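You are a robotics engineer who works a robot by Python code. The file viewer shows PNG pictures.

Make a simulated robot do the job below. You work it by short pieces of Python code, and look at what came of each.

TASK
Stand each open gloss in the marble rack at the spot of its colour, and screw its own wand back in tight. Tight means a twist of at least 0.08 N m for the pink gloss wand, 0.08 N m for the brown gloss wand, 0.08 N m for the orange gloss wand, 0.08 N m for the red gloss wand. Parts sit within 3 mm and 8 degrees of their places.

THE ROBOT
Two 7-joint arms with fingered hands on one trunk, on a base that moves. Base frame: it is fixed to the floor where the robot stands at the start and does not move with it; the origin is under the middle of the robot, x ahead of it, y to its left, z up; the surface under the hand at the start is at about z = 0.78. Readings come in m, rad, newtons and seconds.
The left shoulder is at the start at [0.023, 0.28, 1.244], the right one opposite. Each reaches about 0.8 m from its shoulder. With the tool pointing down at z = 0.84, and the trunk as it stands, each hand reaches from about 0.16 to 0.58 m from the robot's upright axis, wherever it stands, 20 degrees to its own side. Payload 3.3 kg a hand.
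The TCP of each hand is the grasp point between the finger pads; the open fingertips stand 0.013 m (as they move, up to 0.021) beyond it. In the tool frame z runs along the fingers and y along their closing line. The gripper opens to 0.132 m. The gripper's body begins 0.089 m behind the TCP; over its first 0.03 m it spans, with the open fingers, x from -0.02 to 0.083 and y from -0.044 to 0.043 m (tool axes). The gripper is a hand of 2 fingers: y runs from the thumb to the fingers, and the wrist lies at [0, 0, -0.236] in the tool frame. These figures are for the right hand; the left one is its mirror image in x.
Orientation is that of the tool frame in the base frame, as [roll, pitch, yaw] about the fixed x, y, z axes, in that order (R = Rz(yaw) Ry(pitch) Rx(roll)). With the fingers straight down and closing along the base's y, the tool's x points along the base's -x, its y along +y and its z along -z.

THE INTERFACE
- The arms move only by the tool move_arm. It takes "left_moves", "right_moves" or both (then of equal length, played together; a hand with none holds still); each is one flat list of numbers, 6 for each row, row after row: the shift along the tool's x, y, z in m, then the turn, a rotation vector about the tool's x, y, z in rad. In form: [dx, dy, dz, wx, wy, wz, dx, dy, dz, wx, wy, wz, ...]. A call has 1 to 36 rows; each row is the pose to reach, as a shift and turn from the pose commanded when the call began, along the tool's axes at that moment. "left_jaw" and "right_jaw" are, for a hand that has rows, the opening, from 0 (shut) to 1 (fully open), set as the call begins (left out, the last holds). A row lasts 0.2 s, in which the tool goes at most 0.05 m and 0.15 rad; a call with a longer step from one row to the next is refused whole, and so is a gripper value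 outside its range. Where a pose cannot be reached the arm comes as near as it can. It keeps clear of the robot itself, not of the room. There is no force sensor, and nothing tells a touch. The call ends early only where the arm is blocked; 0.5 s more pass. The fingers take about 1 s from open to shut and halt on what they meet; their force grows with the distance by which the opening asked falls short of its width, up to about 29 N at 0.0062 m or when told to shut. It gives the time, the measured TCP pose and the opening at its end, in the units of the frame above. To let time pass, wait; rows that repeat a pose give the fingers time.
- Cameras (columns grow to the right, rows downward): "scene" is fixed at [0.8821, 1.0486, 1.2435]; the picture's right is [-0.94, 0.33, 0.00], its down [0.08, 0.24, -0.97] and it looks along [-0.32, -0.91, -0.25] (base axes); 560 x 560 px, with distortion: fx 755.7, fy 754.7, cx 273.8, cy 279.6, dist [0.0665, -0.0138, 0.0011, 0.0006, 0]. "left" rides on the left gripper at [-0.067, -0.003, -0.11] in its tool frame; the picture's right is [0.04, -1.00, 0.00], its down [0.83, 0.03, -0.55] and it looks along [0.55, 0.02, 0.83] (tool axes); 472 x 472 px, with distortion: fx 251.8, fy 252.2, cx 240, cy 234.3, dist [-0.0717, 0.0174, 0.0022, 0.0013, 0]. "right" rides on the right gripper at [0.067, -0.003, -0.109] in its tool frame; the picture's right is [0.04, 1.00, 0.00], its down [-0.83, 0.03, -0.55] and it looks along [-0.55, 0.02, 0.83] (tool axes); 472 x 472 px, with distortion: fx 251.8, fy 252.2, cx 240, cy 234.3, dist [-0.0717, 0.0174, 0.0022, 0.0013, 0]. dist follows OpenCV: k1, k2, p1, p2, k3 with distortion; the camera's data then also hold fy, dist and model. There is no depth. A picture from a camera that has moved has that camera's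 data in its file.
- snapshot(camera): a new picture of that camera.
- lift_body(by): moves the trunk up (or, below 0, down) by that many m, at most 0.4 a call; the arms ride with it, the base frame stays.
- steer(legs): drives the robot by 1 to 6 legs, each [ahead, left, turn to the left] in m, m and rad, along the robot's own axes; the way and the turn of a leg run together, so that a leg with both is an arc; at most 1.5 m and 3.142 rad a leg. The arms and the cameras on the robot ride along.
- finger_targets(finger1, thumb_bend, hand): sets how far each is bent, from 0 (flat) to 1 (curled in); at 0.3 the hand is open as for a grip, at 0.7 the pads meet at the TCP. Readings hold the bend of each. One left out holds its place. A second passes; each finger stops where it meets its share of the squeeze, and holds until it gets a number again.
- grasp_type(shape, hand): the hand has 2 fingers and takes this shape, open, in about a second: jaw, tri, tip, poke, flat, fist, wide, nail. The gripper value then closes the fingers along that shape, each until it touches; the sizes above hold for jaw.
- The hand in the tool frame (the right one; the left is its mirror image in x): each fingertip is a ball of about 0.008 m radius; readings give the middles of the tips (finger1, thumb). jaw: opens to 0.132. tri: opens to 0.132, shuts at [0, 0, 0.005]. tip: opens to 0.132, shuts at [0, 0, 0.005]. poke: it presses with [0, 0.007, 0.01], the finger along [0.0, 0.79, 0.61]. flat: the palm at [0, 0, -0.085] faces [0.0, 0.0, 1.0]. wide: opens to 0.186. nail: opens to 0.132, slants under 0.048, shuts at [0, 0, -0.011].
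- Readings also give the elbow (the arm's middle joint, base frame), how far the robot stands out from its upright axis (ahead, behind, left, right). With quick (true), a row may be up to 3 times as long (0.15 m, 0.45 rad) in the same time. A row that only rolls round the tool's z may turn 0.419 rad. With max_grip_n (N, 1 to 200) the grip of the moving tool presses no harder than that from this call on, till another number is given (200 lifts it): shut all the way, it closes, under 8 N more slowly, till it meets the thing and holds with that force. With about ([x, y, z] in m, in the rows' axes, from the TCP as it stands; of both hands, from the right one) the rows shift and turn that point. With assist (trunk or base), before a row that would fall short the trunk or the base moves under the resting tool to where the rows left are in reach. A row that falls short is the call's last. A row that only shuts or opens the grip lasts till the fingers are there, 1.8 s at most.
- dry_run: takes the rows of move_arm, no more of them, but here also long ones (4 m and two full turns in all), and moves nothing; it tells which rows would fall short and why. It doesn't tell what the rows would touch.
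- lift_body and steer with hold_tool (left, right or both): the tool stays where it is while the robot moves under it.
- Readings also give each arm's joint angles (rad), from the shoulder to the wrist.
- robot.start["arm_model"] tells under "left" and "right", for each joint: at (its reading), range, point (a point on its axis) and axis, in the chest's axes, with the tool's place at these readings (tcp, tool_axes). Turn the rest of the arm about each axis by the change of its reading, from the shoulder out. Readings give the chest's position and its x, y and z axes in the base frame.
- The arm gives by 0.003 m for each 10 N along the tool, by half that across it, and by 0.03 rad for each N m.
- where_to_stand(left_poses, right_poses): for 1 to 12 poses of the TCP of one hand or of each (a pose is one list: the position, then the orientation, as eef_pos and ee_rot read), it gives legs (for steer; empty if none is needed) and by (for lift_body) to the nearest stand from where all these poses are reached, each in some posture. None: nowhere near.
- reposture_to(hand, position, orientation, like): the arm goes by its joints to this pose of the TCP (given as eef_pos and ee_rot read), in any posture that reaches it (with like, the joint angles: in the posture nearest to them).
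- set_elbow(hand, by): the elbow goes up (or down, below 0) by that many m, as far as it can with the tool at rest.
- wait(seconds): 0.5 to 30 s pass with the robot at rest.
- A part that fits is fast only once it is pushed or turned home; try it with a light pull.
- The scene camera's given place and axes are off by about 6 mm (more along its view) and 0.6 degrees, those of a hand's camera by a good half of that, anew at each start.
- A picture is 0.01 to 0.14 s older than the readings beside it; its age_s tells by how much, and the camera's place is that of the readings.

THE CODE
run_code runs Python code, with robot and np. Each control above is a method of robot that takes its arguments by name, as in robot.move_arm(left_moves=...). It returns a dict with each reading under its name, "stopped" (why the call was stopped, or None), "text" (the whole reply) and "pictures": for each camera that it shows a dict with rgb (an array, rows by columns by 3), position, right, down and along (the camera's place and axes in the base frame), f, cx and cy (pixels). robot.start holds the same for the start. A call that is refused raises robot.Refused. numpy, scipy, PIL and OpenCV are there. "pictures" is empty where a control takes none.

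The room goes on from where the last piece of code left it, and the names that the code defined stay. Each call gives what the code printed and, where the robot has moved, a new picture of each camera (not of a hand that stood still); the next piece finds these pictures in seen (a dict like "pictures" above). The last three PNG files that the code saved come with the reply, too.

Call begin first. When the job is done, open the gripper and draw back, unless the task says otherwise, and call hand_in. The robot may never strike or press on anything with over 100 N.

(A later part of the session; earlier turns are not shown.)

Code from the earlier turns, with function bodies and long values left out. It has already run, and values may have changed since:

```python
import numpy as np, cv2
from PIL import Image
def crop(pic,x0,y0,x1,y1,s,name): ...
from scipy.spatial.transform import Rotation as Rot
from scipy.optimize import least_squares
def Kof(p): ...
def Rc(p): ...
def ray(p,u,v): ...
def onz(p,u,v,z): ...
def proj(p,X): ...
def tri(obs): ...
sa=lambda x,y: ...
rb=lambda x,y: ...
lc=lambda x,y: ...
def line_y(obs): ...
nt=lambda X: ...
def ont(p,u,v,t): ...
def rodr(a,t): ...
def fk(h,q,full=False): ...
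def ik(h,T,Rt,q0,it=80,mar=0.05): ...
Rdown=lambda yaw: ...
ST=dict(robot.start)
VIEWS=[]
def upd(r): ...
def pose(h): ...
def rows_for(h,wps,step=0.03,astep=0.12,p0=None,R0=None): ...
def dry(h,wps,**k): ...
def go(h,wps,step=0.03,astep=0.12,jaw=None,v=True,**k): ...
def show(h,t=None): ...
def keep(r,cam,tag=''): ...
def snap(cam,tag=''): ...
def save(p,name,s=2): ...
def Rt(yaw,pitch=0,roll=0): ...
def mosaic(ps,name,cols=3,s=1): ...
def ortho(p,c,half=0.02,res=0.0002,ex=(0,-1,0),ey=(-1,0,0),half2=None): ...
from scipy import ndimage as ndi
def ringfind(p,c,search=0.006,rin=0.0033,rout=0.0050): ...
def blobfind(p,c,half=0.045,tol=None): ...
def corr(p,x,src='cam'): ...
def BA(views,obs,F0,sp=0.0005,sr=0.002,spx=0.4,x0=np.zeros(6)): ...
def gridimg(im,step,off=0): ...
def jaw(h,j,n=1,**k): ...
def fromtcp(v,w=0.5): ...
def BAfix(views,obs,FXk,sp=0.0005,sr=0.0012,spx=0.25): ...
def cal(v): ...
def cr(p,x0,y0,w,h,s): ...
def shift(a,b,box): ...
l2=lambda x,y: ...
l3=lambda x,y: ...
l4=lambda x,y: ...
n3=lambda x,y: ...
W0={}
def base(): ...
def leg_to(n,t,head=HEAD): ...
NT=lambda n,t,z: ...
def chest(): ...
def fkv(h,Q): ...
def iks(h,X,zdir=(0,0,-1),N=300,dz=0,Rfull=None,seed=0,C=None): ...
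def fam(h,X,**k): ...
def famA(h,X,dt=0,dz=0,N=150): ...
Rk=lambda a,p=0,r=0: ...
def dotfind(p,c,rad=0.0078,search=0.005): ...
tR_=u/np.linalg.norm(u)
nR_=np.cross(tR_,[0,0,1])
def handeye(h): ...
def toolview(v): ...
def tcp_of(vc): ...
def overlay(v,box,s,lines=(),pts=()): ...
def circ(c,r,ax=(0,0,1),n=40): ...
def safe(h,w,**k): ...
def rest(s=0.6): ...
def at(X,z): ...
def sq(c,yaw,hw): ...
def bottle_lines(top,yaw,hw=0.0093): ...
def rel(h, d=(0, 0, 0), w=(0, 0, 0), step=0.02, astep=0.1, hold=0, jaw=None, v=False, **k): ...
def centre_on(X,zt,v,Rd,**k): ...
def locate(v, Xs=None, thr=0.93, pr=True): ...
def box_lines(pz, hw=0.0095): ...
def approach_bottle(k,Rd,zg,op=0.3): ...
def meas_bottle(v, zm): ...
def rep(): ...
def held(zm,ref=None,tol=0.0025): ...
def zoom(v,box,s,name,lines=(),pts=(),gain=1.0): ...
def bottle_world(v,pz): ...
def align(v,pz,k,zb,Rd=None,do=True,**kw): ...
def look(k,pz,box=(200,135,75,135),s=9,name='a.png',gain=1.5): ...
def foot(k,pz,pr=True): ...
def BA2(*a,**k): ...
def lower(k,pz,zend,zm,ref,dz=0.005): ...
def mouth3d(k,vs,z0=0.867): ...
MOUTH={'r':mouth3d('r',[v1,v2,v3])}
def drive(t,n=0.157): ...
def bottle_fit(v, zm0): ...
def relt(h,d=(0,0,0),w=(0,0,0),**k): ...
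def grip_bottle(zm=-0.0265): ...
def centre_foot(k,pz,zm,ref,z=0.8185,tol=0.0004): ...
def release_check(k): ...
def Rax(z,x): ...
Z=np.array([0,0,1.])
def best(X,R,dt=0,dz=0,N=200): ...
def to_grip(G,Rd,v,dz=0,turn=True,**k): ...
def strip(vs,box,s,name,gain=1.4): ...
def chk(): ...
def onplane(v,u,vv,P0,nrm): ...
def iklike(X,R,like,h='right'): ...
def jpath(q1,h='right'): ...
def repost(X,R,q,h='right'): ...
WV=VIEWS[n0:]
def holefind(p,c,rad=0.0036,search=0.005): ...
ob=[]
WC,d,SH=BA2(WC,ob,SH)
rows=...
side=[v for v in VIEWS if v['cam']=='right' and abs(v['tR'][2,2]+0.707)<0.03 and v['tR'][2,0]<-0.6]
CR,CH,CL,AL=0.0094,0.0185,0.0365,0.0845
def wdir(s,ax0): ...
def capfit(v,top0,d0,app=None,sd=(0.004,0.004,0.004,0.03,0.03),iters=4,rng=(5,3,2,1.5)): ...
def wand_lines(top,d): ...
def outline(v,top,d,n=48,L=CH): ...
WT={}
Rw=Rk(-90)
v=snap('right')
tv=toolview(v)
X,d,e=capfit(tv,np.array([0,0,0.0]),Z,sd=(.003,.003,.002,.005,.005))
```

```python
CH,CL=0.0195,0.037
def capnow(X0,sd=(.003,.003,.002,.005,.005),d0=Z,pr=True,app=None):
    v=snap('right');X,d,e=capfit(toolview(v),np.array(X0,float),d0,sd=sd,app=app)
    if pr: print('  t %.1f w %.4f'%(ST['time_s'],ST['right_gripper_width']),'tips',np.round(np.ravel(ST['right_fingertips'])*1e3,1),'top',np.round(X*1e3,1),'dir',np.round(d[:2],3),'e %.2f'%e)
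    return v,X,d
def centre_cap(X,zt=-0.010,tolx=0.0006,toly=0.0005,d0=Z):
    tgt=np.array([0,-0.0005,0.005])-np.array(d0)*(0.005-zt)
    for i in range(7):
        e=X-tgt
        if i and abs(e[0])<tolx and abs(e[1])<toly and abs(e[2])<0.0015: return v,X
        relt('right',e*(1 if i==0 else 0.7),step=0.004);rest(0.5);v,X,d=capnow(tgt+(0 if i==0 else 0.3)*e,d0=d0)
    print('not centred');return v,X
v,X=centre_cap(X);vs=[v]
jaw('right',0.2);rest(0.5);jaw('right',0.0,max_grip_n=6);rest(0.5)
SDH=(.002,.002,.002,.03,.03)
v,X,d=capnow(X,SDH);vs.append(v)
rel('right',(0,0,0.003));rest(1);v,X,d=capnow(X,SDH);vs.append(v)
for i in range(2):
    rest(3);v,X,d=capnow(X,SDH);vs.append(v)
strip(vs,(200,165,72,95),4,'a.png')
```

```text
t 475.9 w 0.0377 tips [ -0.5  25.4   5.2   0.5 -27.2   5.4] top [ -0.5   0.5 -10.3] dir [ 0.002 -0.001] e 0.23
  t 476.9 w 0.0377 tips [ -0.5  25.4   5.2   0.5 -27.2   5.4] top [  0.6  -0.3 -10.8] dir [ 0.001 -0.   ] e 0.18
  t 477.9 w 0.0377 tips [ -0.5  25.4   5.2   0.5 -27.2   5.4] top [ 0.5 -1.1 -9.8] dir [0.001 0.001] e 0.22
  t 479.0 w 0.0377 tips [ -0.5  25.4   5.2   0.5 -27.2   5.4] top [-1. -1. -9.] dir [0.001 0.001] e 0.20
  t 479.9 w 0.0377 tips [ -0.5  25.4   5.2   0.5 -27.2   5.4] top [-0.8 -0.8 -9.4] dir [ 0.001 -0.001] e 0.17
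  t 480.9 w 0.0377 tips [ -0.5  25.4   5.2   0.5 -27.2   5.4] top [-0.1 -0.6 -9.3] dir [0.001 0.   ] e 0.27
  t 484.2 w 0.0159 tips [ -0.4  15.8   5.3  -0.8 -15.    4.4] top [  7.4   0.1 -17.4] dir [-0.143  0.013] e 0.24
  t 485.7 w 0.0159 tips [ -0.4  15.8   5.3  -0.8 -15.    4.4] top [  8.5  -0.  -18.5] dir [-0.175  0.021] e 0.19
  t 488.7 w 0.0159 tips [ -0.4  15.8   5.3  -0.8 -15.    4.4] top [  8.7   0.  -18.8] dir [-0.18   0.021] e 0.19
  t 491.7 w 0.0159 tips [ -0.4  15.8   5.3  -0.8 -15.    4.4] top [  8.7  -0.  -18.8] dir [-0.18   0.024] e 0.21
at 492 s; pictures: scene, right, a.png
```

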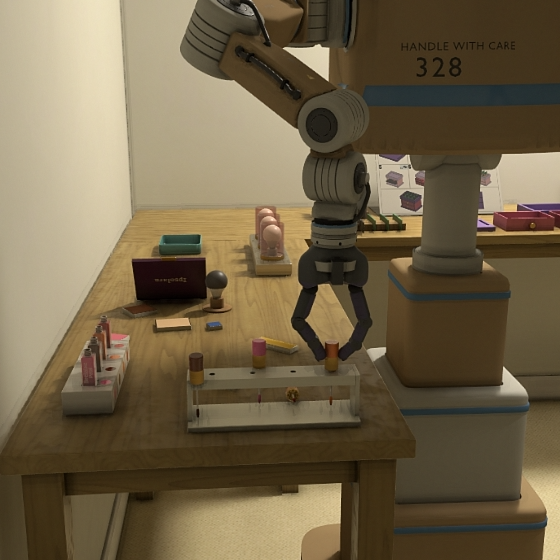

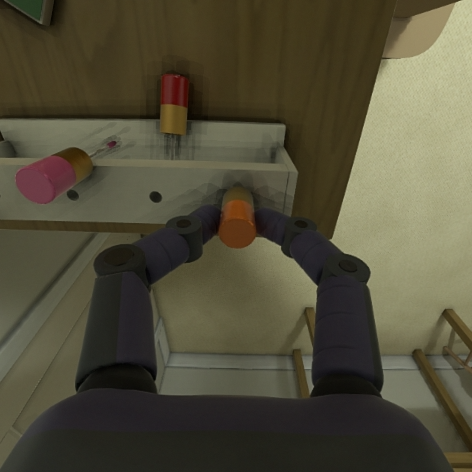

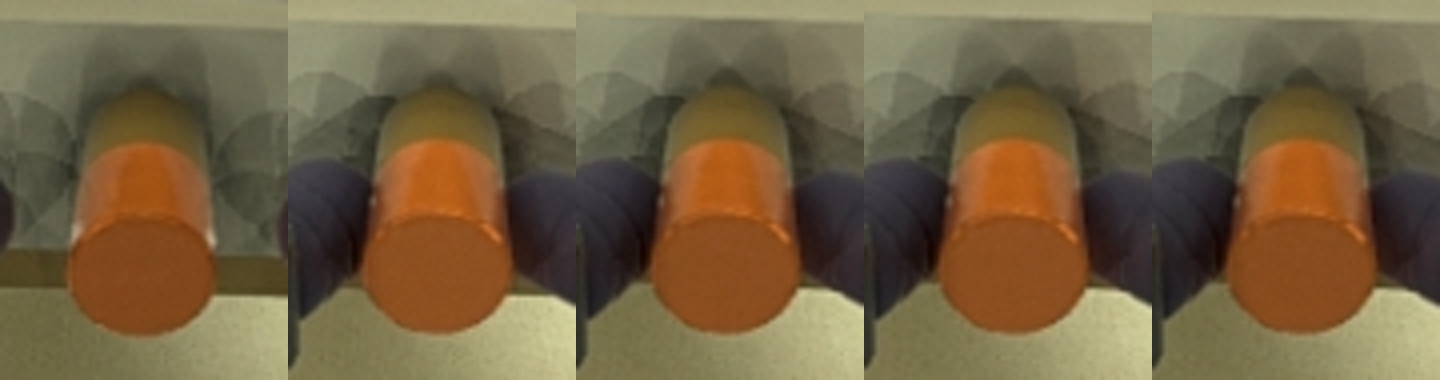

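```python
import inspect
def capfit(v,top0,d0,app=None,sd=(0.004,0.004,0.004,0.03,0.03),iters=4,rng=(5,3,2,1.5)):
    ch=np.asarray(v['rgb']).astype(np.float32)
    s=np.r_[top0,0,0];s0=s.copy()
    for it in range(iters):
        d=wdir(s,d0);Pts=outline(v,s[:3],d);uv=proj(v,Pts)
        hull=cv2.convexHull(uv.astype(np.float32))[:,0];cen=hull.mean(0);N=[]
        for q in uv:
            e=np.roll(hull,-1,0)-hull;L2=(e*e).sum(1).clip(1e-9);tt=(((q-hull)*e).sum(1)/L2).clip(0,1);j=np.argmin(np.linalg.norm(hull+tt[:,None]*e-q,axis=1));nn=np.array([e[j,1],-e[j,0]])/np.sqrt(L2[j]);N.append(nn*np.sign(nn@(q-cen)))
        N=np.array(N);r=rng[min(it,len(rng)-1)];ts=np.arange(-r,r+.01,.1)
        S=uv[:,None]+ts[None,:,None]*N[:,None]
        smp=lambda S:np.stack([ndi.map_coordinates(ch[...,c],[S[...,1],S[...,0]],order=1) for c in range(3)],-1)
        g=np.linalg.norm(smp(S+0.7*N[:,None])-smp(S-0.7*N[:,None]),axis=-1)
        gm=g.max(1,keepdims=True);wg=np.clip(g-0.7*gm,0,None);off=(wg*ts).sum(1)/wg.sum(1).clip(1e-9);wt=np.clip(gm[:,0]/30,0,1)
        tgt=uv+off[:,None]*N;loc=Pts-s[:3];al=loc@d;rad=loc-al[:,None]*d
        def res(z):
            dd=wdir(z,d0);rr=rad-np.outer(rad@dd,dd);u=proj(v,z[:3]+al[:,None]*dd+rr)
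            r_=wt*((u-tgt)*N).sum(1)/1.0;r_=np.sign(r_)*np.sqrt(0.5*(np.sqrt(1+4*r_*r_)-1));r_=list(r_)
            if app is not None: r_+=list((proj(v,z[:3]+AL*dd)-app)/0.1)
            return np.r_[r_,(z-s0)/np.array(sd)]
        o=least_squares(res,s,x_scale=[1e-3]*3+[0.01]*2);s=o.x
    return s[:3],wdir(s,d0),float(np.median(np.abs(o.fun[:len(uv)])))
SDH=(.002,.002,.0005,.02,.02);X0=np.array([0,-0.0005,-0.0095])
for v in vs: print(capfit(toolview(v),X0,Z,sd=SDH))
def stand_pos(land='h2'):
    v=cal(snap('right'));uv,q,Xh=holefind(v,at(SH[land],0.848),search=0.006);T,R=tcp_of(v);return (T-Xh)*[1,1,0],T[2],q
r0,z0,q=stand_pos();print(r0,z0,q)
for i in range(8):
    r1,z1,q=stand_pos();e=r1-r0;print(np.round(e*1e3,1),'%.4f'%z1,'%.2f'%q);assert np.linalg.norm(e)<0.004
    if z1>0.937: break
    rel('right',-0.6*e+[0,0,min(0.009,0.940-z1)],step=0.003);rest(0.5);v,X,d=capnow(X0,SDH);assert abs(X[0])<0.003
v=VIEWS[-1];zoom(toolview(v),(195,130,85,130),8,'a.png',wand_lines(X,d),gain=1.5)
```

```text
(array([ 0.0004, -0.0007, -0.01  ]), array([0.0213, 0.0024, 0.9998]), 0.300788223818653)
(array([ 0.0009,  0.0002, -0.0101]), array([0.0222, 0.0021, 0.9998]), 0.3006138843013727)
(array([ 0.0009,  0.0003, -0.0101]), array([ 0.0211, -0.0006,  0.9998]), 0.30144907751363664)
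(array([ 0.0009,  0.0003, -0.0101]), array([0.0211, 0.0007, 0.9998]), 0.30424910032332264)
(array([ 0.0009,  0.0003, -0.0101]), array([ 0.022 , -0.0004,  0.9998]), 0.312681440986497)
[-0.0503  0.0144  0.    ] 0.8767320070825256 0.82017136
[0. 0. 0.] 0.8767 0.82
  t 493.1 w 0.0159 tips [ -0.4  15.8   5.3  -0.8 -15.    4.4] top [  0.9   0.3 -10.1] dir [0.02 0.  ] e 0.28
[-0.5  0.5  0. ] 0.8865 0.84
  t 494.9 w 0.0159 tips [ -0.4  15.8   5.3  -0.8 -15.    4.4] top [  0.9   0.3 -10. ] dir [ 0.019 -0.   ] e 0.31
[-0.8 -0.6  0. ] 0.8968 0.83
  t 496.6 w 0.0160 tips [ -0.4  15.8   5.3  -0.8 -15.    4.4] top [  0.9   0.2 -10. ] dir [0.02  0.005] e 0.29
[-0.1 -1.   0. ] 0.9049 0.84
  t 498.1 w 0.0160 tips [ -0.4  15.8   5.3   0.2 -14.    4.5] top [  0.9   0.3 -10.1] dir [0.02  0.002] e 0.29
[-0.4 -0.4  0. ] 0.9137 0.85
  t 499.8 w 0.0160 tips [ -0.4  15.8   5.3   0.2 -14.    4.5] top [  0.9   0.2 -10. ] dir [0.019 0.002] e 0.27
[0.  0.6 0. ] 0.9223 0.85
  t 501.5 w 0.0160 tips [ -0.4  15.8   5.3   0.2 -14.    4.5] top [  1.    0.3 -10.1] dir [0.019 0.001] e 0.28
[-0.   1.4  0. ] 0.9317 0.87
  t 502.9 w 0.0160 tips [ -0.4  15.8   5.3   0.2 -14.    4.5] top [  1.    0.3 -10. ] dir [0.019 0.001] e 0.26
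[ 0.4 -0.   0. ] 0.9398 0.86
at 503 s; pictures: scene, right, a.png
```

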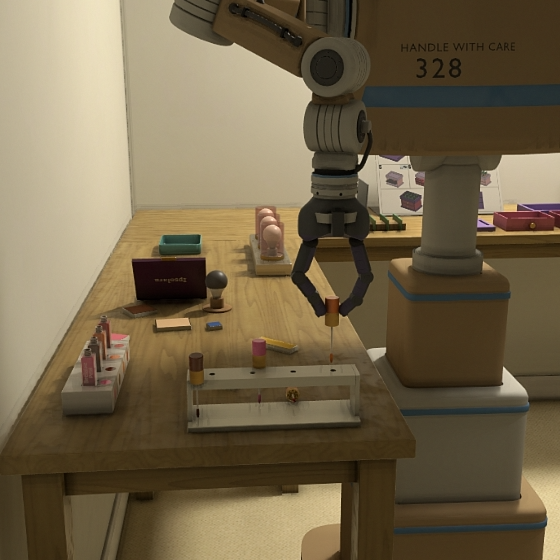

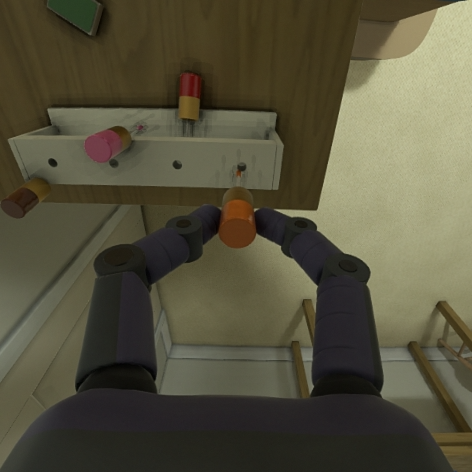

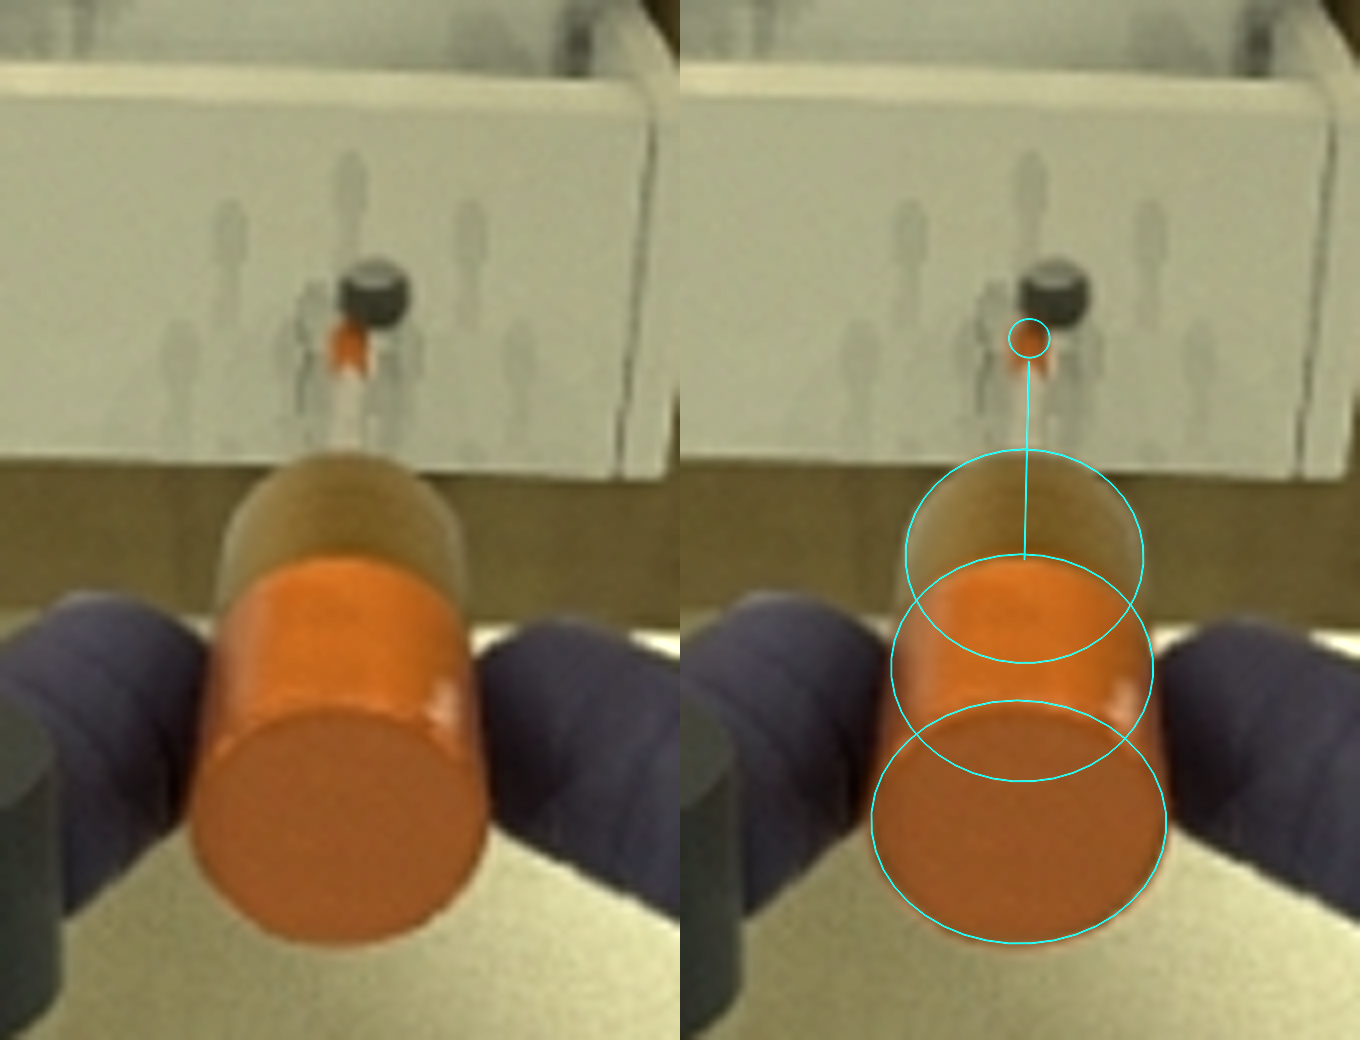

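```python
def appfind(v,uv0,r=6):
    f=np.asarray(v['rgb']).astype(float);x0,y0=int(round(uv0[0])),int(round(uv0[1]));P_=f[y0-r-2:y0+r+3,x0-r:x0+r+1]
    g=(P_[...,0]-P_[...,1])/(P_.sum(2)+30);g=g-np.median(g);w=np.clip(g-0.4*g.max(),0,None);yy,xx=np.mgrid[y0-r-2:y0+r+3,x0-r:x0+r+1]
    return np.array([(w*xx).sum(),(w*yy).sum()])/w.sum(),g.max()
print(appfind(VIEWS[-1],(238,173)))
def carry(ws,X0,step=0.01):
    for w in ws:
        safe('right',[w],step=step,astep=0.06);v,X,d=capnow(X0,SDH);assert np.linalg.norm(X-X0)<0.003 and ST['right_gripper_width']>0.01
    return v,X,d
X0=np.array([0.0005,0,-0.0098])
p,R=pose('right')
carry([(at(p,.95),None),(NT(.46,.22,.95),None),(NT(.58,.22,.95),None)],X0)
drive(-0.178);capnow(X0,SDH);print(appfind(VIEWS[-1],(238,173)))
v,X,d=carry([(NT(.68,.137,.958),Rw),(at(MOUTH['o'],.958),Rw)],X0)
rest();v,X,d=capnow(X0,SDH);a,q=appfind(v,(238,173));print(a,q)
vl=locate(v);T,R=tcp_of(vl)
zoom(toolview(v),(200,135,75,125),9,'a.png',wand_lines(X,d)+[(circ(MOUTH['o'],0.0035)-T)@R],gain=1.4)
s=snap('scene');Image.fromarray(cr(s,55,245,90,120,8)).save('b.png')
```

```text
(array([238.3283, 172.6877]), np.float64(0.22064067172762825))
right [0.4888 0.1696 0.9503] [-3.141 -0.002 -1.837] w 0.016 q [ 1.64  0.6  -2.    1.75 -1.17 -0.02  1.13]  perr(mm) [ 0.6 -0.4  0.3]
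  t 503.7 w 0.0160 tips [ -0.4  15.8   5.3   0.2 -14.    4.5] top [  1.2   0.3 -10.3] dir [0.017 0.001] e 0.24
right [0.5014 0.0891 0.9513] [-3.141 -0.002 -1.837] w 0.016 q [ 1.64  0.82 -2.02  2.1  -1.2  -0.16  1.24]  perr(mm) [-0.8  0.9  1.3]
  t 506.0 w 0.0160 tips [ -0.4  15.8   5.3   0.2 -14.    4.5] top [  1.3   0.3 -10.3] dir [0.02  0.001] e 0.20
right [0.62   0.0557 0.9471] [ 3.14  -0.002 -1.837] w 0.016 q [ 1.67  1.17 -2.07  1.93 -1.17 -0.11  0.73]  perr(mm) [ 2.2 -0.2 -2.9]
  t 509.2 w 0.0160 tips [ -0.4  15.8   5.3   0.3 -15.4   3.7] top [  1.4   0.4 -10.3] dir [0.019 0.002] e 0.22
base [ 0.1569 -0.1766  0.    ] [ 0.1036 -0.2123  1.307 ]
  t 511.4 w 0.0160 tips [ -0.4  15.8   5.3   0.3 -15.4   3.7] top [  1.3   0.4 -10.3] dir [ 0.018 -0.002] e 0.28
(array([237.9121, 172.4326]), np.float64(0.16991610539997637))
right [ 0.6918 -0.0528  0.9575] [ 3.142 -0.002 -1.833] w 0.0157 q [ 1.7   1.31 -2.05  1.66 -1.21  0.    0.33]  perr(mm) [ 0.  -1.9 -0.5] rerr [-0.002  0.     0.003]
  t 514.5 w 0.0157 tips [ -0.4  15.8   5.3   0.3 -15.4   3.7] top [  1.3   0.3 -10.4] dir [ 0.024 -0.002] e 0.35
right [ 0.7691 -0.073   0.9595] [-3.139  0.005 -1.839] w 0.0157 q [ 1.69  1.32 -2.06  1.31 -1.21  0.12  0.01]  perr(mm) [-0.2 -0.7  1.5] rerr [ 0.004 -0.004 -0.003]
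  t 516.5 w 0.0157 tips [  0.   14.4   4.9   0.3 -15.4   3.7] top [  1.6   0.3 -10.2] dir [0.018 0.004] e 0.25
  t 517.1 w 0.0157 tips [  0.   14.4   4.9   0.3 -15.4   3.7] top [  1.6   0.3 -10.2] dir [0.018 0.005] e 0.26
[238.0418 171.8969] 0.18789260385005066
spots ['r', 'o'] corr [ 0.2 -0.2 -0.4  0.  -0.   0. ]
at 517 s; pictures: scene, right, left, a.png, b.png
```

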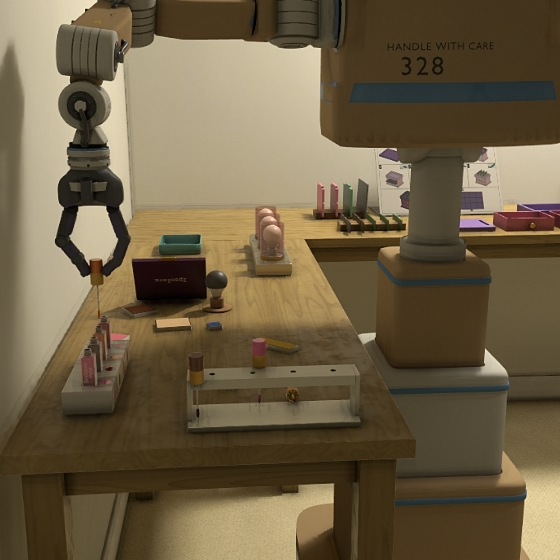

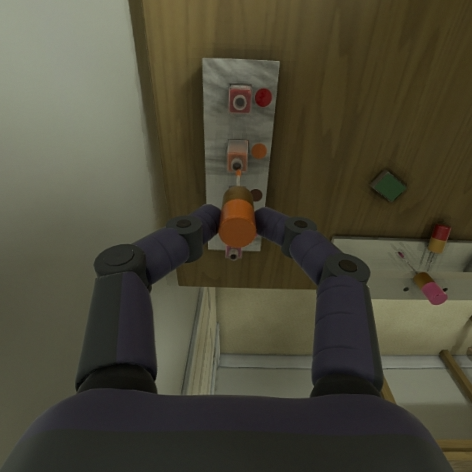

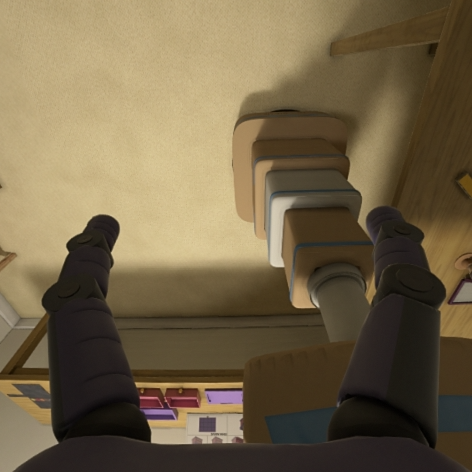

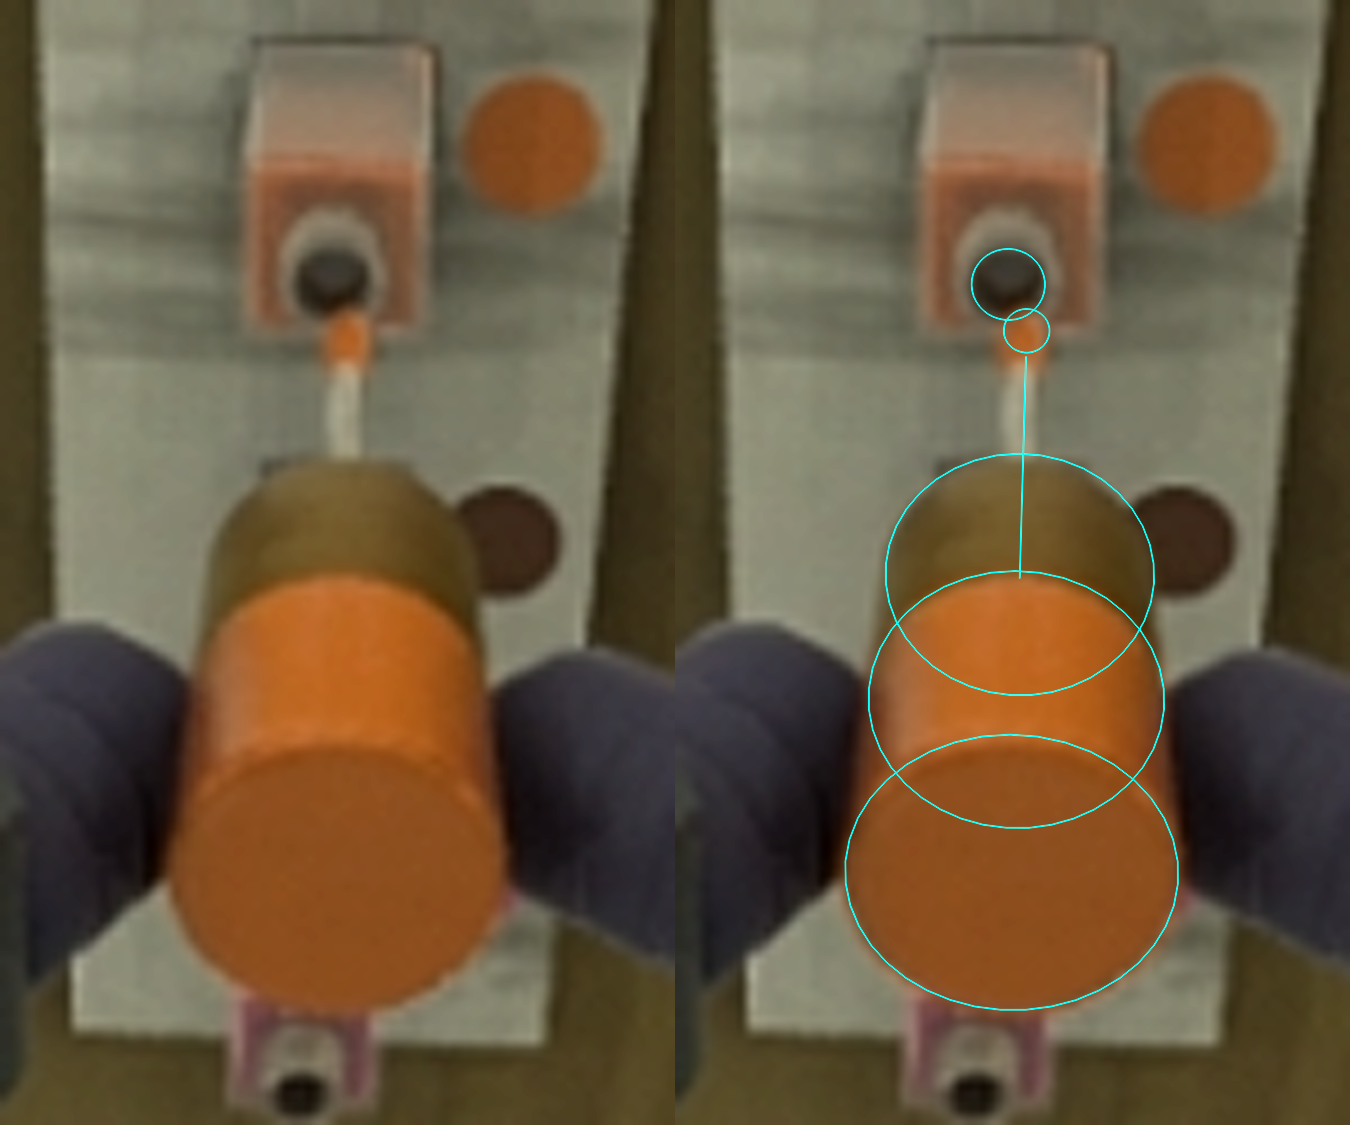

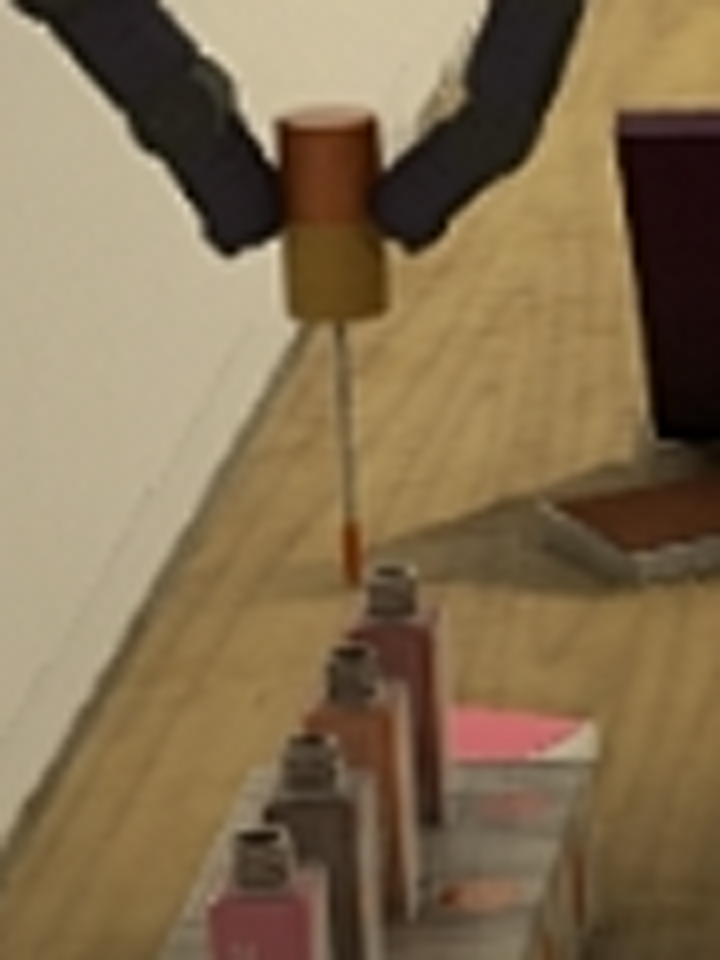

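```python
def mkws(top,uv,v):
    tv=toolview(v);top=np.array(top,float);A=onz(tv,*uv,top[2]+AL);d=(A-top)/np.linalg.norm(A-top);return top,d
ws=mkws([0.0008,0.0003,-0.0098],(238.1,172.8),v);print(ws)
def wstate(k,ws,pr=True):
    v=snap('right','wand');vl=locate(v,pr=False);T,R=tcp_of(vl);top=T+R@ws[0];d=R@ws[1]
    s=(MOUTH[k][2]-top[2])/d[2];sc=np.clip(s,CL,0.091);e=(top+d*sc-MOUTH[k])*[1,1,0]
    X,dd,_=capfit(toolview(v),ws[0],ws[1],sd=SDH)
    if pr: print('  off (n,t) mm',np.round([e@nR_*1e3,e@tR_*1e3],2),'tip over mouth %.1f'%((s-0.091)*1e3),'cap over mouth %.1f'%((s-CL)*1e3),'tilt',np.round([d@nR_,d@tR_],3),'| top',np.round(X*1e3,1),np.round(dd[:2],3),'w',ST['right_gripper_width'])
    return dict(v=v,vl=vl,T=T,R=R,top=top,d=d,e=e,s=s,X=X,dd=dd)
def straighten(k,ws,tipz):
    S_=wstate(k,ws);w=np.cross(S_['d'],-Z);dR=Rot.from_rotvec(w).as_matrix();tip=S_['top']+0.091*S_['d']
    rel('right',MOUTH[k]+[0,0,tipz]+dR@(S_['T']-tip)-S_['T'],w,step=0.004,astep=0.03);rest()
def wcentre(k,ws,s_tgt,tol=0.0004,n=8,g=0.7):
    for i in range(n):
        S_=wstate(k,ws);e=S_['e'];dz=s_tgt-S_['s']
        if np.abs([e@nR_,e@tR_]).max()<tol and abs(dz)<0.0008: break
        rel('right',-g*e+[0,0,dz],step=0.003);rest(0.5)
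    return S_
def wshow(k,ws,S_,name='a.png'):
    zoom(toolview(S_['v']),(200,135,75,125),9,name,wand_lines(*ws)+[(circ(MOUTH[k],0.0035)-S_['T'])@S_['R']],gain=1.4)
straighten('o',ws,0.004)
S_=wcentre('o',ws,0.093);wshow('o',ws,S_)
s=snap('scene');Image.fromarray(cr(s,55,245,90,120,8)).save('b.png')
```

```text
(array([ 0.0008,  0.0003, -0.0098]), array([0.0105, 0.0015, 0.9999]))
  off (n,t) mm [-1.49 -1.24] tip over mouth 12.6 cap over mouth 66.6 tilt [ 0.003 -0.005] | top [  1.5   0.3 -10.2] [0.025 0.005] w 0.0157
  off (n,t) mm [-0.31  0.86] tip over mouth 3.0 cap over mouth 57.0 tilt [-0.005  0.   ] | top [  1.5   1.4 -10.2] [ 0.025 -0.021] w 0.0162
  off (n,t) mm [-0.12 -0.71] tip over mouth 2.2 cap over mouth 56.2 tilt [-0.005  0.   ] | top [  1.5   1.2 -10.2] [ 0.025 -0.022] w 0.0159
  off (n,t) mm [0.08 0.62] tip over mouth 2.0 cap over mouth 56.0 tilt [-0.006  0.001] | top [  1.5   1.2 -10.2] [ 0.024 -0.02 ] w 0.0159
  off (n,t) mm [0.15 0.6 ] tip over mouth 2.2 cap over mouth 56.2 tilt [-0.006  0.001] | top [  1.5   1.2 -10.2] [ 0.026 -0.019] w 0.0159
  off (n,t) mm [ 0.24 -0.09] tip over mouth 2.3 cap over mouth 56.3 tilt [-0.006  0.   ] | top [  1.5   1.2 -10.2] [ 0.025 -0.019] w 0.0159
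at 522 s; pictures: scene, right, a.png, b.png
```

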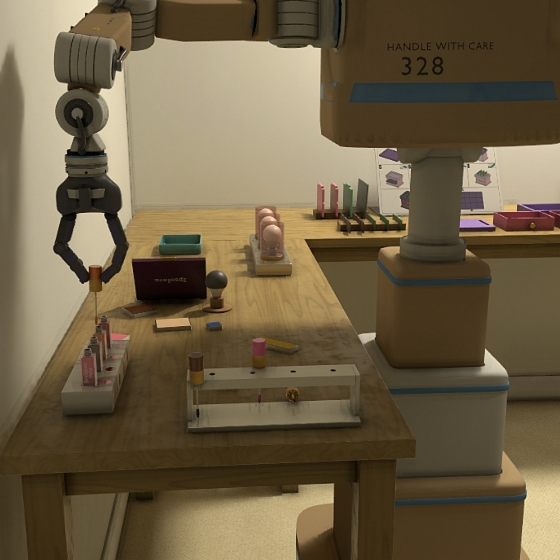

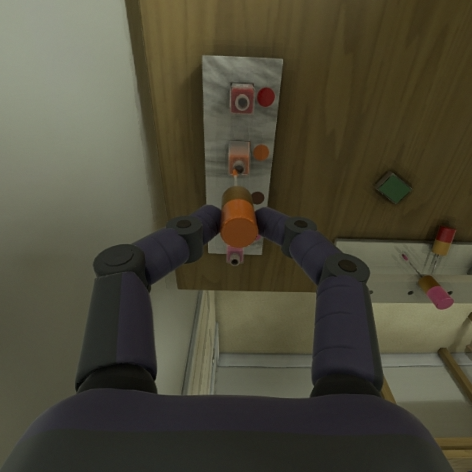

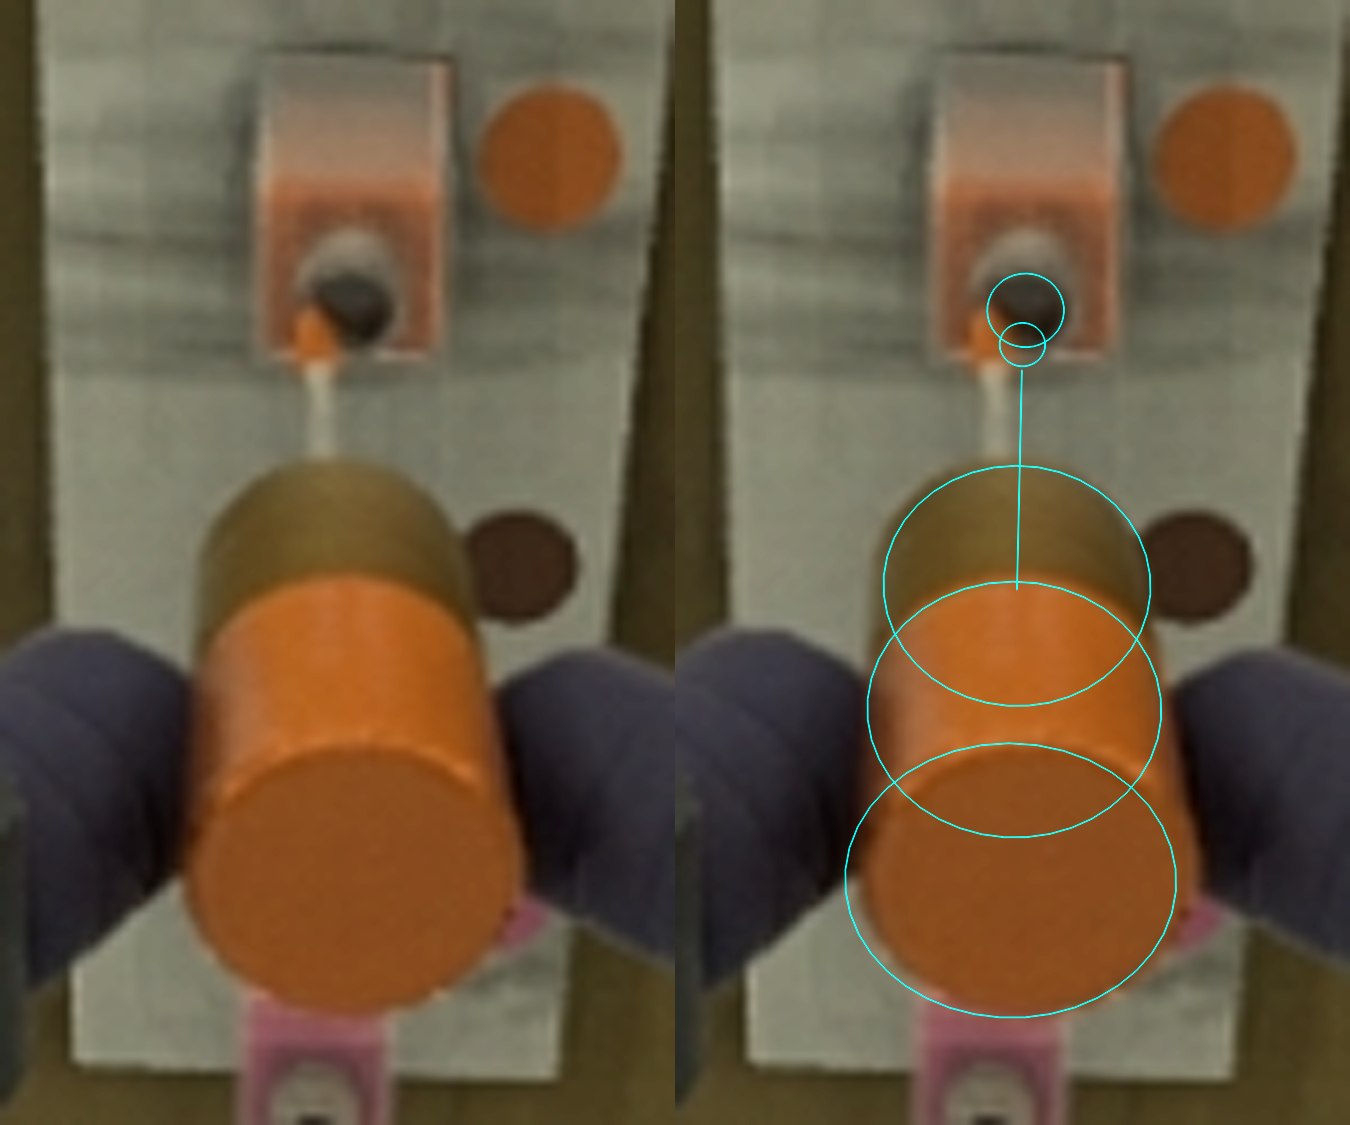

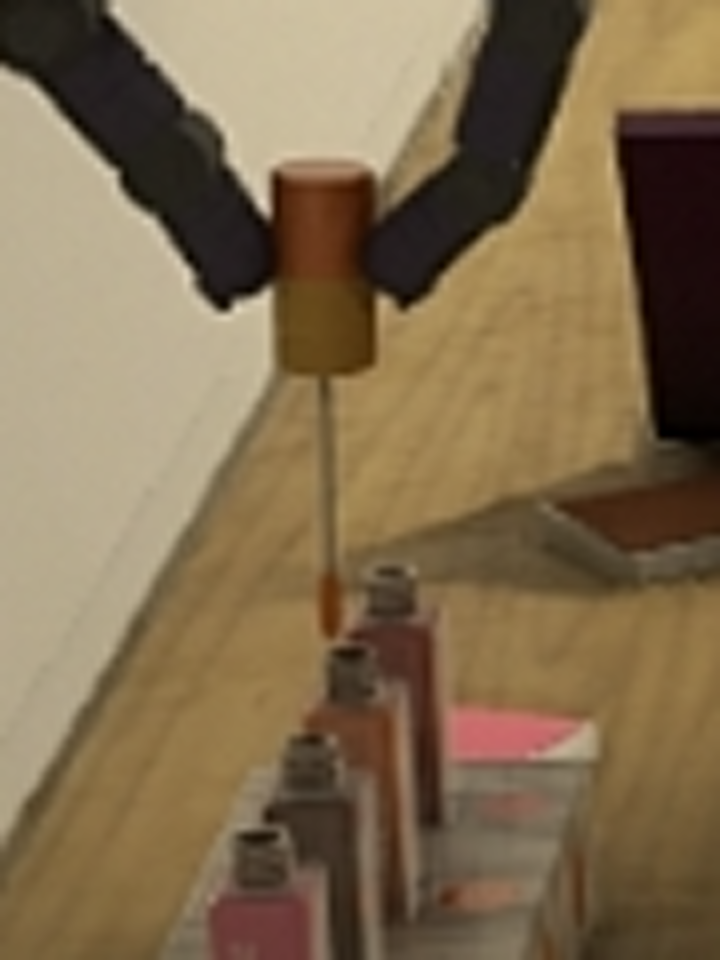

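```python
_outline=outline
def outline(v,top,d,n=48,L=None):
    P1=_outline(v,top,d,n,CH);return P1
CH=0.0190
def appfind(v,uv0,r=8):
    f=np.asarray(v['rgb']).astype(float);x0,y0=int(round(uv0[0])),int(round(uv0[1]));P_=f[y0-4:y0+5,x0-r:x0+r+1]
    g=(P_[...,0]-P_[...,2]*0.5-P_[...,1]*0.5);g=g-np.median(g);w=np.clip(g-0.6*g.max(),0,None);yy,xx=np.mgrid[y0-4:y0+5,x0-r:x0+r+1]
    return np.array([(w*xx).sum(),(w*yy).sum()])/w.sum(),g.max()
print(appfind(S_['v'],(238,173)))
def wupdate(v,ws,bias,useapp):
    tv=toolview(v);X,dd,_=capfit(tv,ws[0]+bias[0],ws[1],sd=(.003,.003,.0003,.03,.03));top=np.array([X[0]-bias[0][0],X[1],ws[0][2]])
    if useapp:
        a,q=appfind(v,proj(tv,ws[0]+AL*ws[1]));return mkws(top,a,v),X,dd
    return None,X,dd
WS={'ws':mkws([0.0008,0.0012,-0.0098],(234.4,172.6),S_['v'])}
X,dd,_=capfit(toolview(S_['v']),*WS['ws'],sd=(.003,.003,.0003,.03,.03));WS['bias']=(X-WS['ws'][0],dd-WS['ws'][1]);print(WS)
def wstate(k,ws=None,pr=True):
    v=snap('right','wand');vl=locate(v,pr=False);T,R=tcp_of(vl);ws=WS['ws'];tv=toolview(v)
    X,dd,_=capfit(tv,ws[0]+WS['bias'][0],ws[1],sd=(.003,.003,.0003,.03,.03))
    t_=X-WS['bias'][0];t_[2]=ws[0][2]
    tipover=(T+R@(ws[0]+0.091*ws[1]))[2]-MOUTH[k][2]
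    if tipover>-0.003:
        a,q=appfind(v,proj(tv,ws[0]+AL*ws[1]));ws=mkws(t_,a,v)
    else:
        # the wand turns about the pinch: its tilt follows from the top's shift
        g=ws[0]+ws[1]*(0.005-ws[0][2]);dt=t_-ws[0]
        if np.linalg.norm(dt)>0.0004:
            dn=ws[1]-np.array([0,dt[1]/0.02,0]);ws=(t_,dn/np.linalg.norm(dn))
    WS['ws']=ws;top=T+R@ws[0];d=R@ws[1]
    s=(MOUTH[k][2]-top[2])/d[2];sc=np.clip(s,CL,0.091);e=(top+d*sc-MOUTH[k])*[1,1,0]
    if pr: print('  off',np.round([e@nR_*1e3,e@tR_*1e3],2),'tip %.1f'%((s-0.091)*1e3),'cap %.1f'%((s-CL)*1e3),'tilt',np.round([d@nR_,d@tR_],3),'| top',np.round(ws[0]*1e3,1),np.round(ws[1][:2],3),'fit',np.round(X*1e3,1),np.round(dd[:2],3),'w',ST['right_gripper_width'])
    return dict(v=v,vl=vl,T=T,R=R,top=top,d=d,e=e,s=s,X=X,dd=dd)
straighten('o',None,0.003)
S_=wcentre('o',None,0.093,tol=0.0005);wshow('o',WS['ws'],S_)
```

```text
(array([234.1539, 172.3193]), np.float64(53.5))
{'ws': (array([ 0.0008,  0.0012, -0.0098]), array([ 0.011 , -0.0438,  0.999 ])), 'bias': (array([ 0.0003,  0.0002, -0.0001]), array([ 0.0196,  0.0013, -0.0004]))}
  off [ 3.67 -0.39] tip 2.4 cap 56.4 tilt [ 0.042 -0.003] | top [ 0.9  1.2 -9.8] [ 0.013 -0.046] fit [  1.2   1.4 -10. ] [ 0.03  -0.043] w 0.0159
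  off [0.04 0.13] tip 2.6 cap 56.6 tilt [ 0.002 -0.002] | top [ 0.9  1.2 -9.8] [ 0.013 -0.042] fit [  1.2   1.4 -10. ] [ 0.029 -0.044] w 0.0159
at 524 s; pictures: scene, a.png
```

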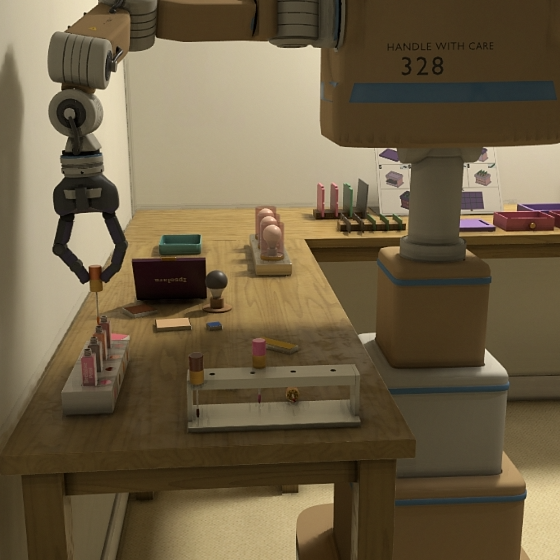

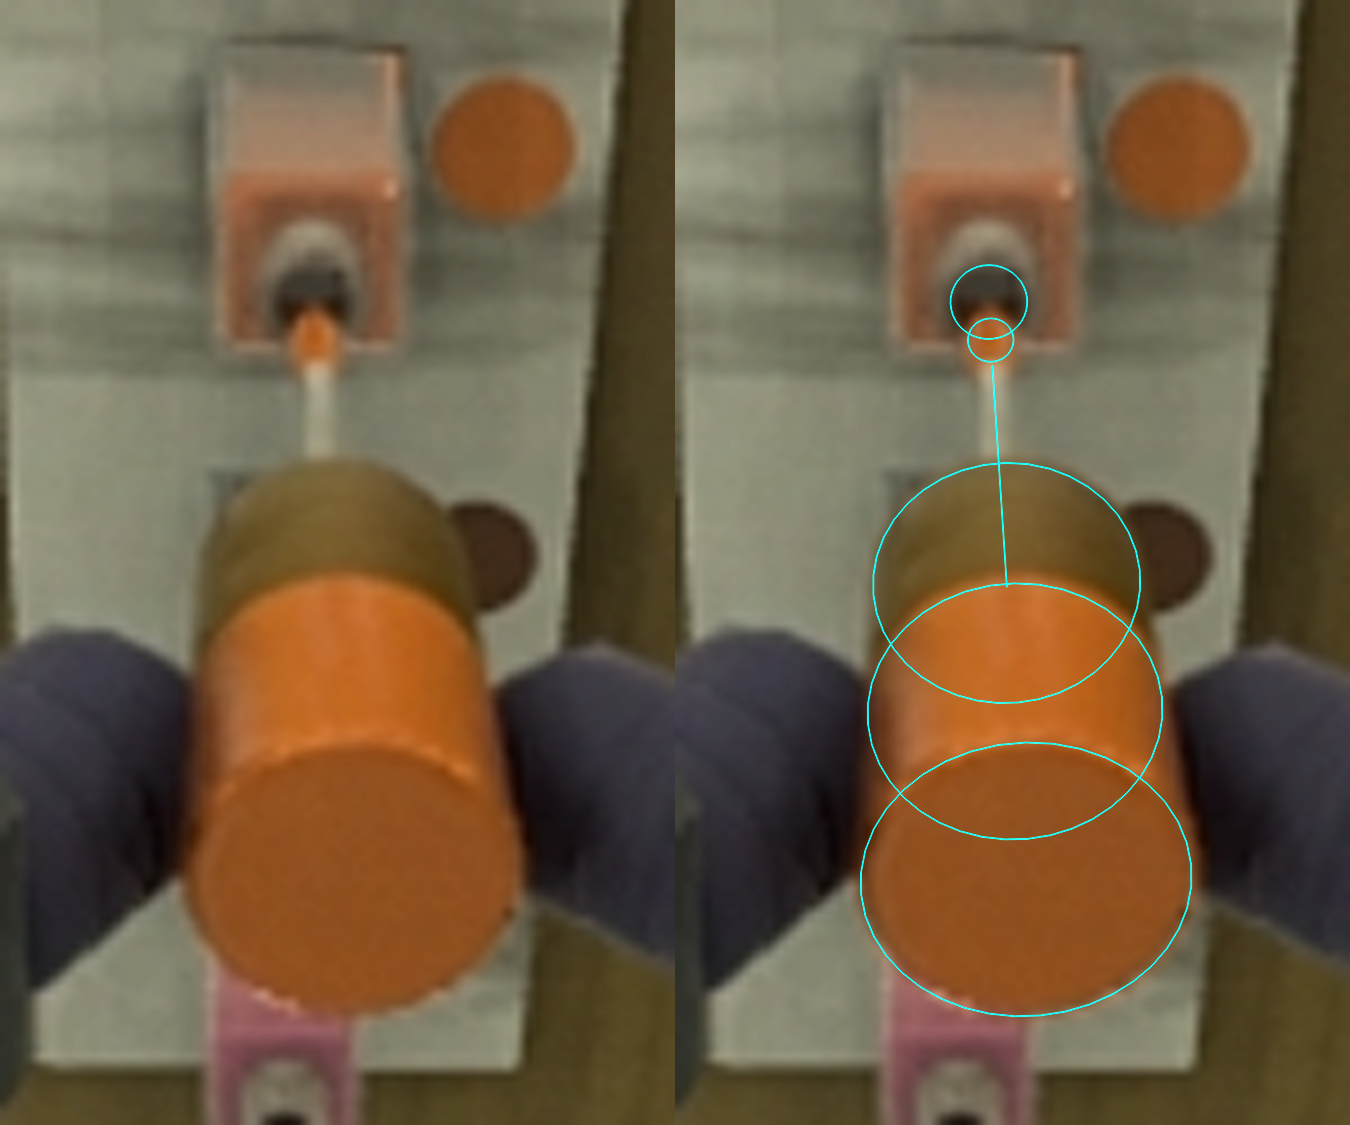

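```python
def wstate(k,ws=None,pr=True):
    v=snap('right','wand');vl=locate(v,pr=False);T,R=tcp_of(vl);ws=WS['ws'];tv=toolview(v)
    X,dd,_=capfit(tv,ws[0]+WS['bias'][0],ws[1],sd=(.003,.003,.0003,.03,.03))
    t_=X-WS['bias'][0];t_[2]=ws[0][2]
    tipover=(T+R@(ws[0]+0.091*ws[1]))[2]-MOUTH[k][2]
    if tipover>0.0:
        a,q=appfind(v,proj(tv,ws[0]+AL*ws[1]));ws=mkws(t_,a,v)
    else:
        dn=dd-WS['bias'][1];dn=0.5*dn+0.5*ws[1];ws=(t_,dn/np.linalg.norm(dn))
    WS['ws']=ws;top=T+R@ws[0];d=R@ws[1]
    s=(MOUTH[k][2]-top[2])/d[2];sc=np.clip(s,CL,0.091);e=(top+d*sc-MOUTH[k])*[1,1,0]
    if pr: print('  off',np.round([e@nR_*1e3,e@tR_*1e3],2),'tip %.1f'%((s-0.091)*1e3),'cap %.1f'%((s-CL)*1e3),'tilt',np.round([d@nR_,d@tR_],3),'| top',np.round(ws[0]*1e3,1),np.round(ws[1][:2],3),'fit',np.round(X*1e3,1),np.round(dd[:2],3),'w',ST['right_gripper_width'])
    return dict(v=v,vl=vl,T=T,R=R,top=top,d=d,e=e,s=s,X=X,dd=dd)
WS['bias']=(np.array([0.0003,0.0002,0]),np.array([0.017,0,0]))
def feed(k,s_end,dz=0.007):
    S_=wstate(k);vs=[]
    for i in range(14):
        if S_['s']<s_end+0.0008: break
        X0=S_['X'];rel('right',-0.6*S_['e']+[0,0,-min(dz,S_['s']-s_end)],step=0.002);rest(0.5);S_=wstate(k);vs.append(S_['v'])
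        if abs(S_['X'][0]-X0[0])>0.0012 or np.linalg.norm(S_['e'])>0.003: print('unexpected');break
    if vs: strip(vs[:8],(215,145,45,110),4,'b.png')
    return S_
S_=feed('o',CL+0.003);wshow('o',WS['ws'],S_)
```

```text
off [0.   0.16] tip 2.5 cap 56.5 tilt [ 0.002 -0.003] | top [ 0.9  1.2 -9.8] [ 0.013 -0.042] fit [ 1.2  1.4 -9.9] [ 0.03  -0.041] w 0.0159
  off [ 0.5  -0.66] tip -4.4 cap 49.6 tilt [-0.016 -0.001] | top [ 1.1 -0.4 -9.8] [ 0.012 -0.024] fit [ 1.4 -0.2 -9.9] [ 0.028 -0.005] w 0.0153
  off [-1.1   0.11] tip -11.5 cap 42.5 tilt [-0.031  0.001] | top [ 1.1 -0.5 -9.8] [ 0.01 -0.01] fit [ 1.4 -0.3 -9.9] [0.025 0.004] w 0.0153
  off [-1.78  0.95] tip -18.6 cap 35.4 tilt [-0.037 -0.001] | top [ 1.   0.1 -9.8] [ 0.012 -0.004] fit [ 1.3  0.3 -9.9] [0.031 0.002] w 0.016
  off [-1.47 -0.97] tip -25.8 cap 28.2 tilt [-0.038 -0.004] | top [ 0.9  0.3 -9.8] [ 0.015 -0.003] fit [ 1.2  0.5 -9.9] [ 0.035 -0.002] w 0.0158
  off [-0.71  0.31] tip -32.1 cap 21.9 tilt [-0.038 -0.007] | top [ 0.8  0.4 -9.8] [ 0.019 -0.004] fit [  1.1   0.6 -10. ] [ 0.041 -0.004] w 0.0158
  off [ 1.36 -1.08] tip -38.9 cap 15.1 tilt [-0.041 -0.012] | top [ 0.8  0.3 -9.8] [ 0.023 -0.   ] fit [ 1.1  0.5 -9.9] [0.044 0.003] w 0.0158
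  off [1.   0.26] tip -46.7 cap 7.3 tilt [-0.044 -0.014] | top [ 0.9  0.3 -9.8] [0.024 0.003] fit [ 1.2  0.5 -9.9] [0.041 0.006] w 0.0158
  off [ 0.37 -0.03] tip -50.8 cap 3.2 tilt [-0.044 -0.015] | top [ 0.8  0.3 -9.8] [0.025 0.005] fit [ 1.1  0.5 -9.9] [0.044 0.007] w 0.0158
at 536 s; pictures: scene, right, b.png, a.png
```

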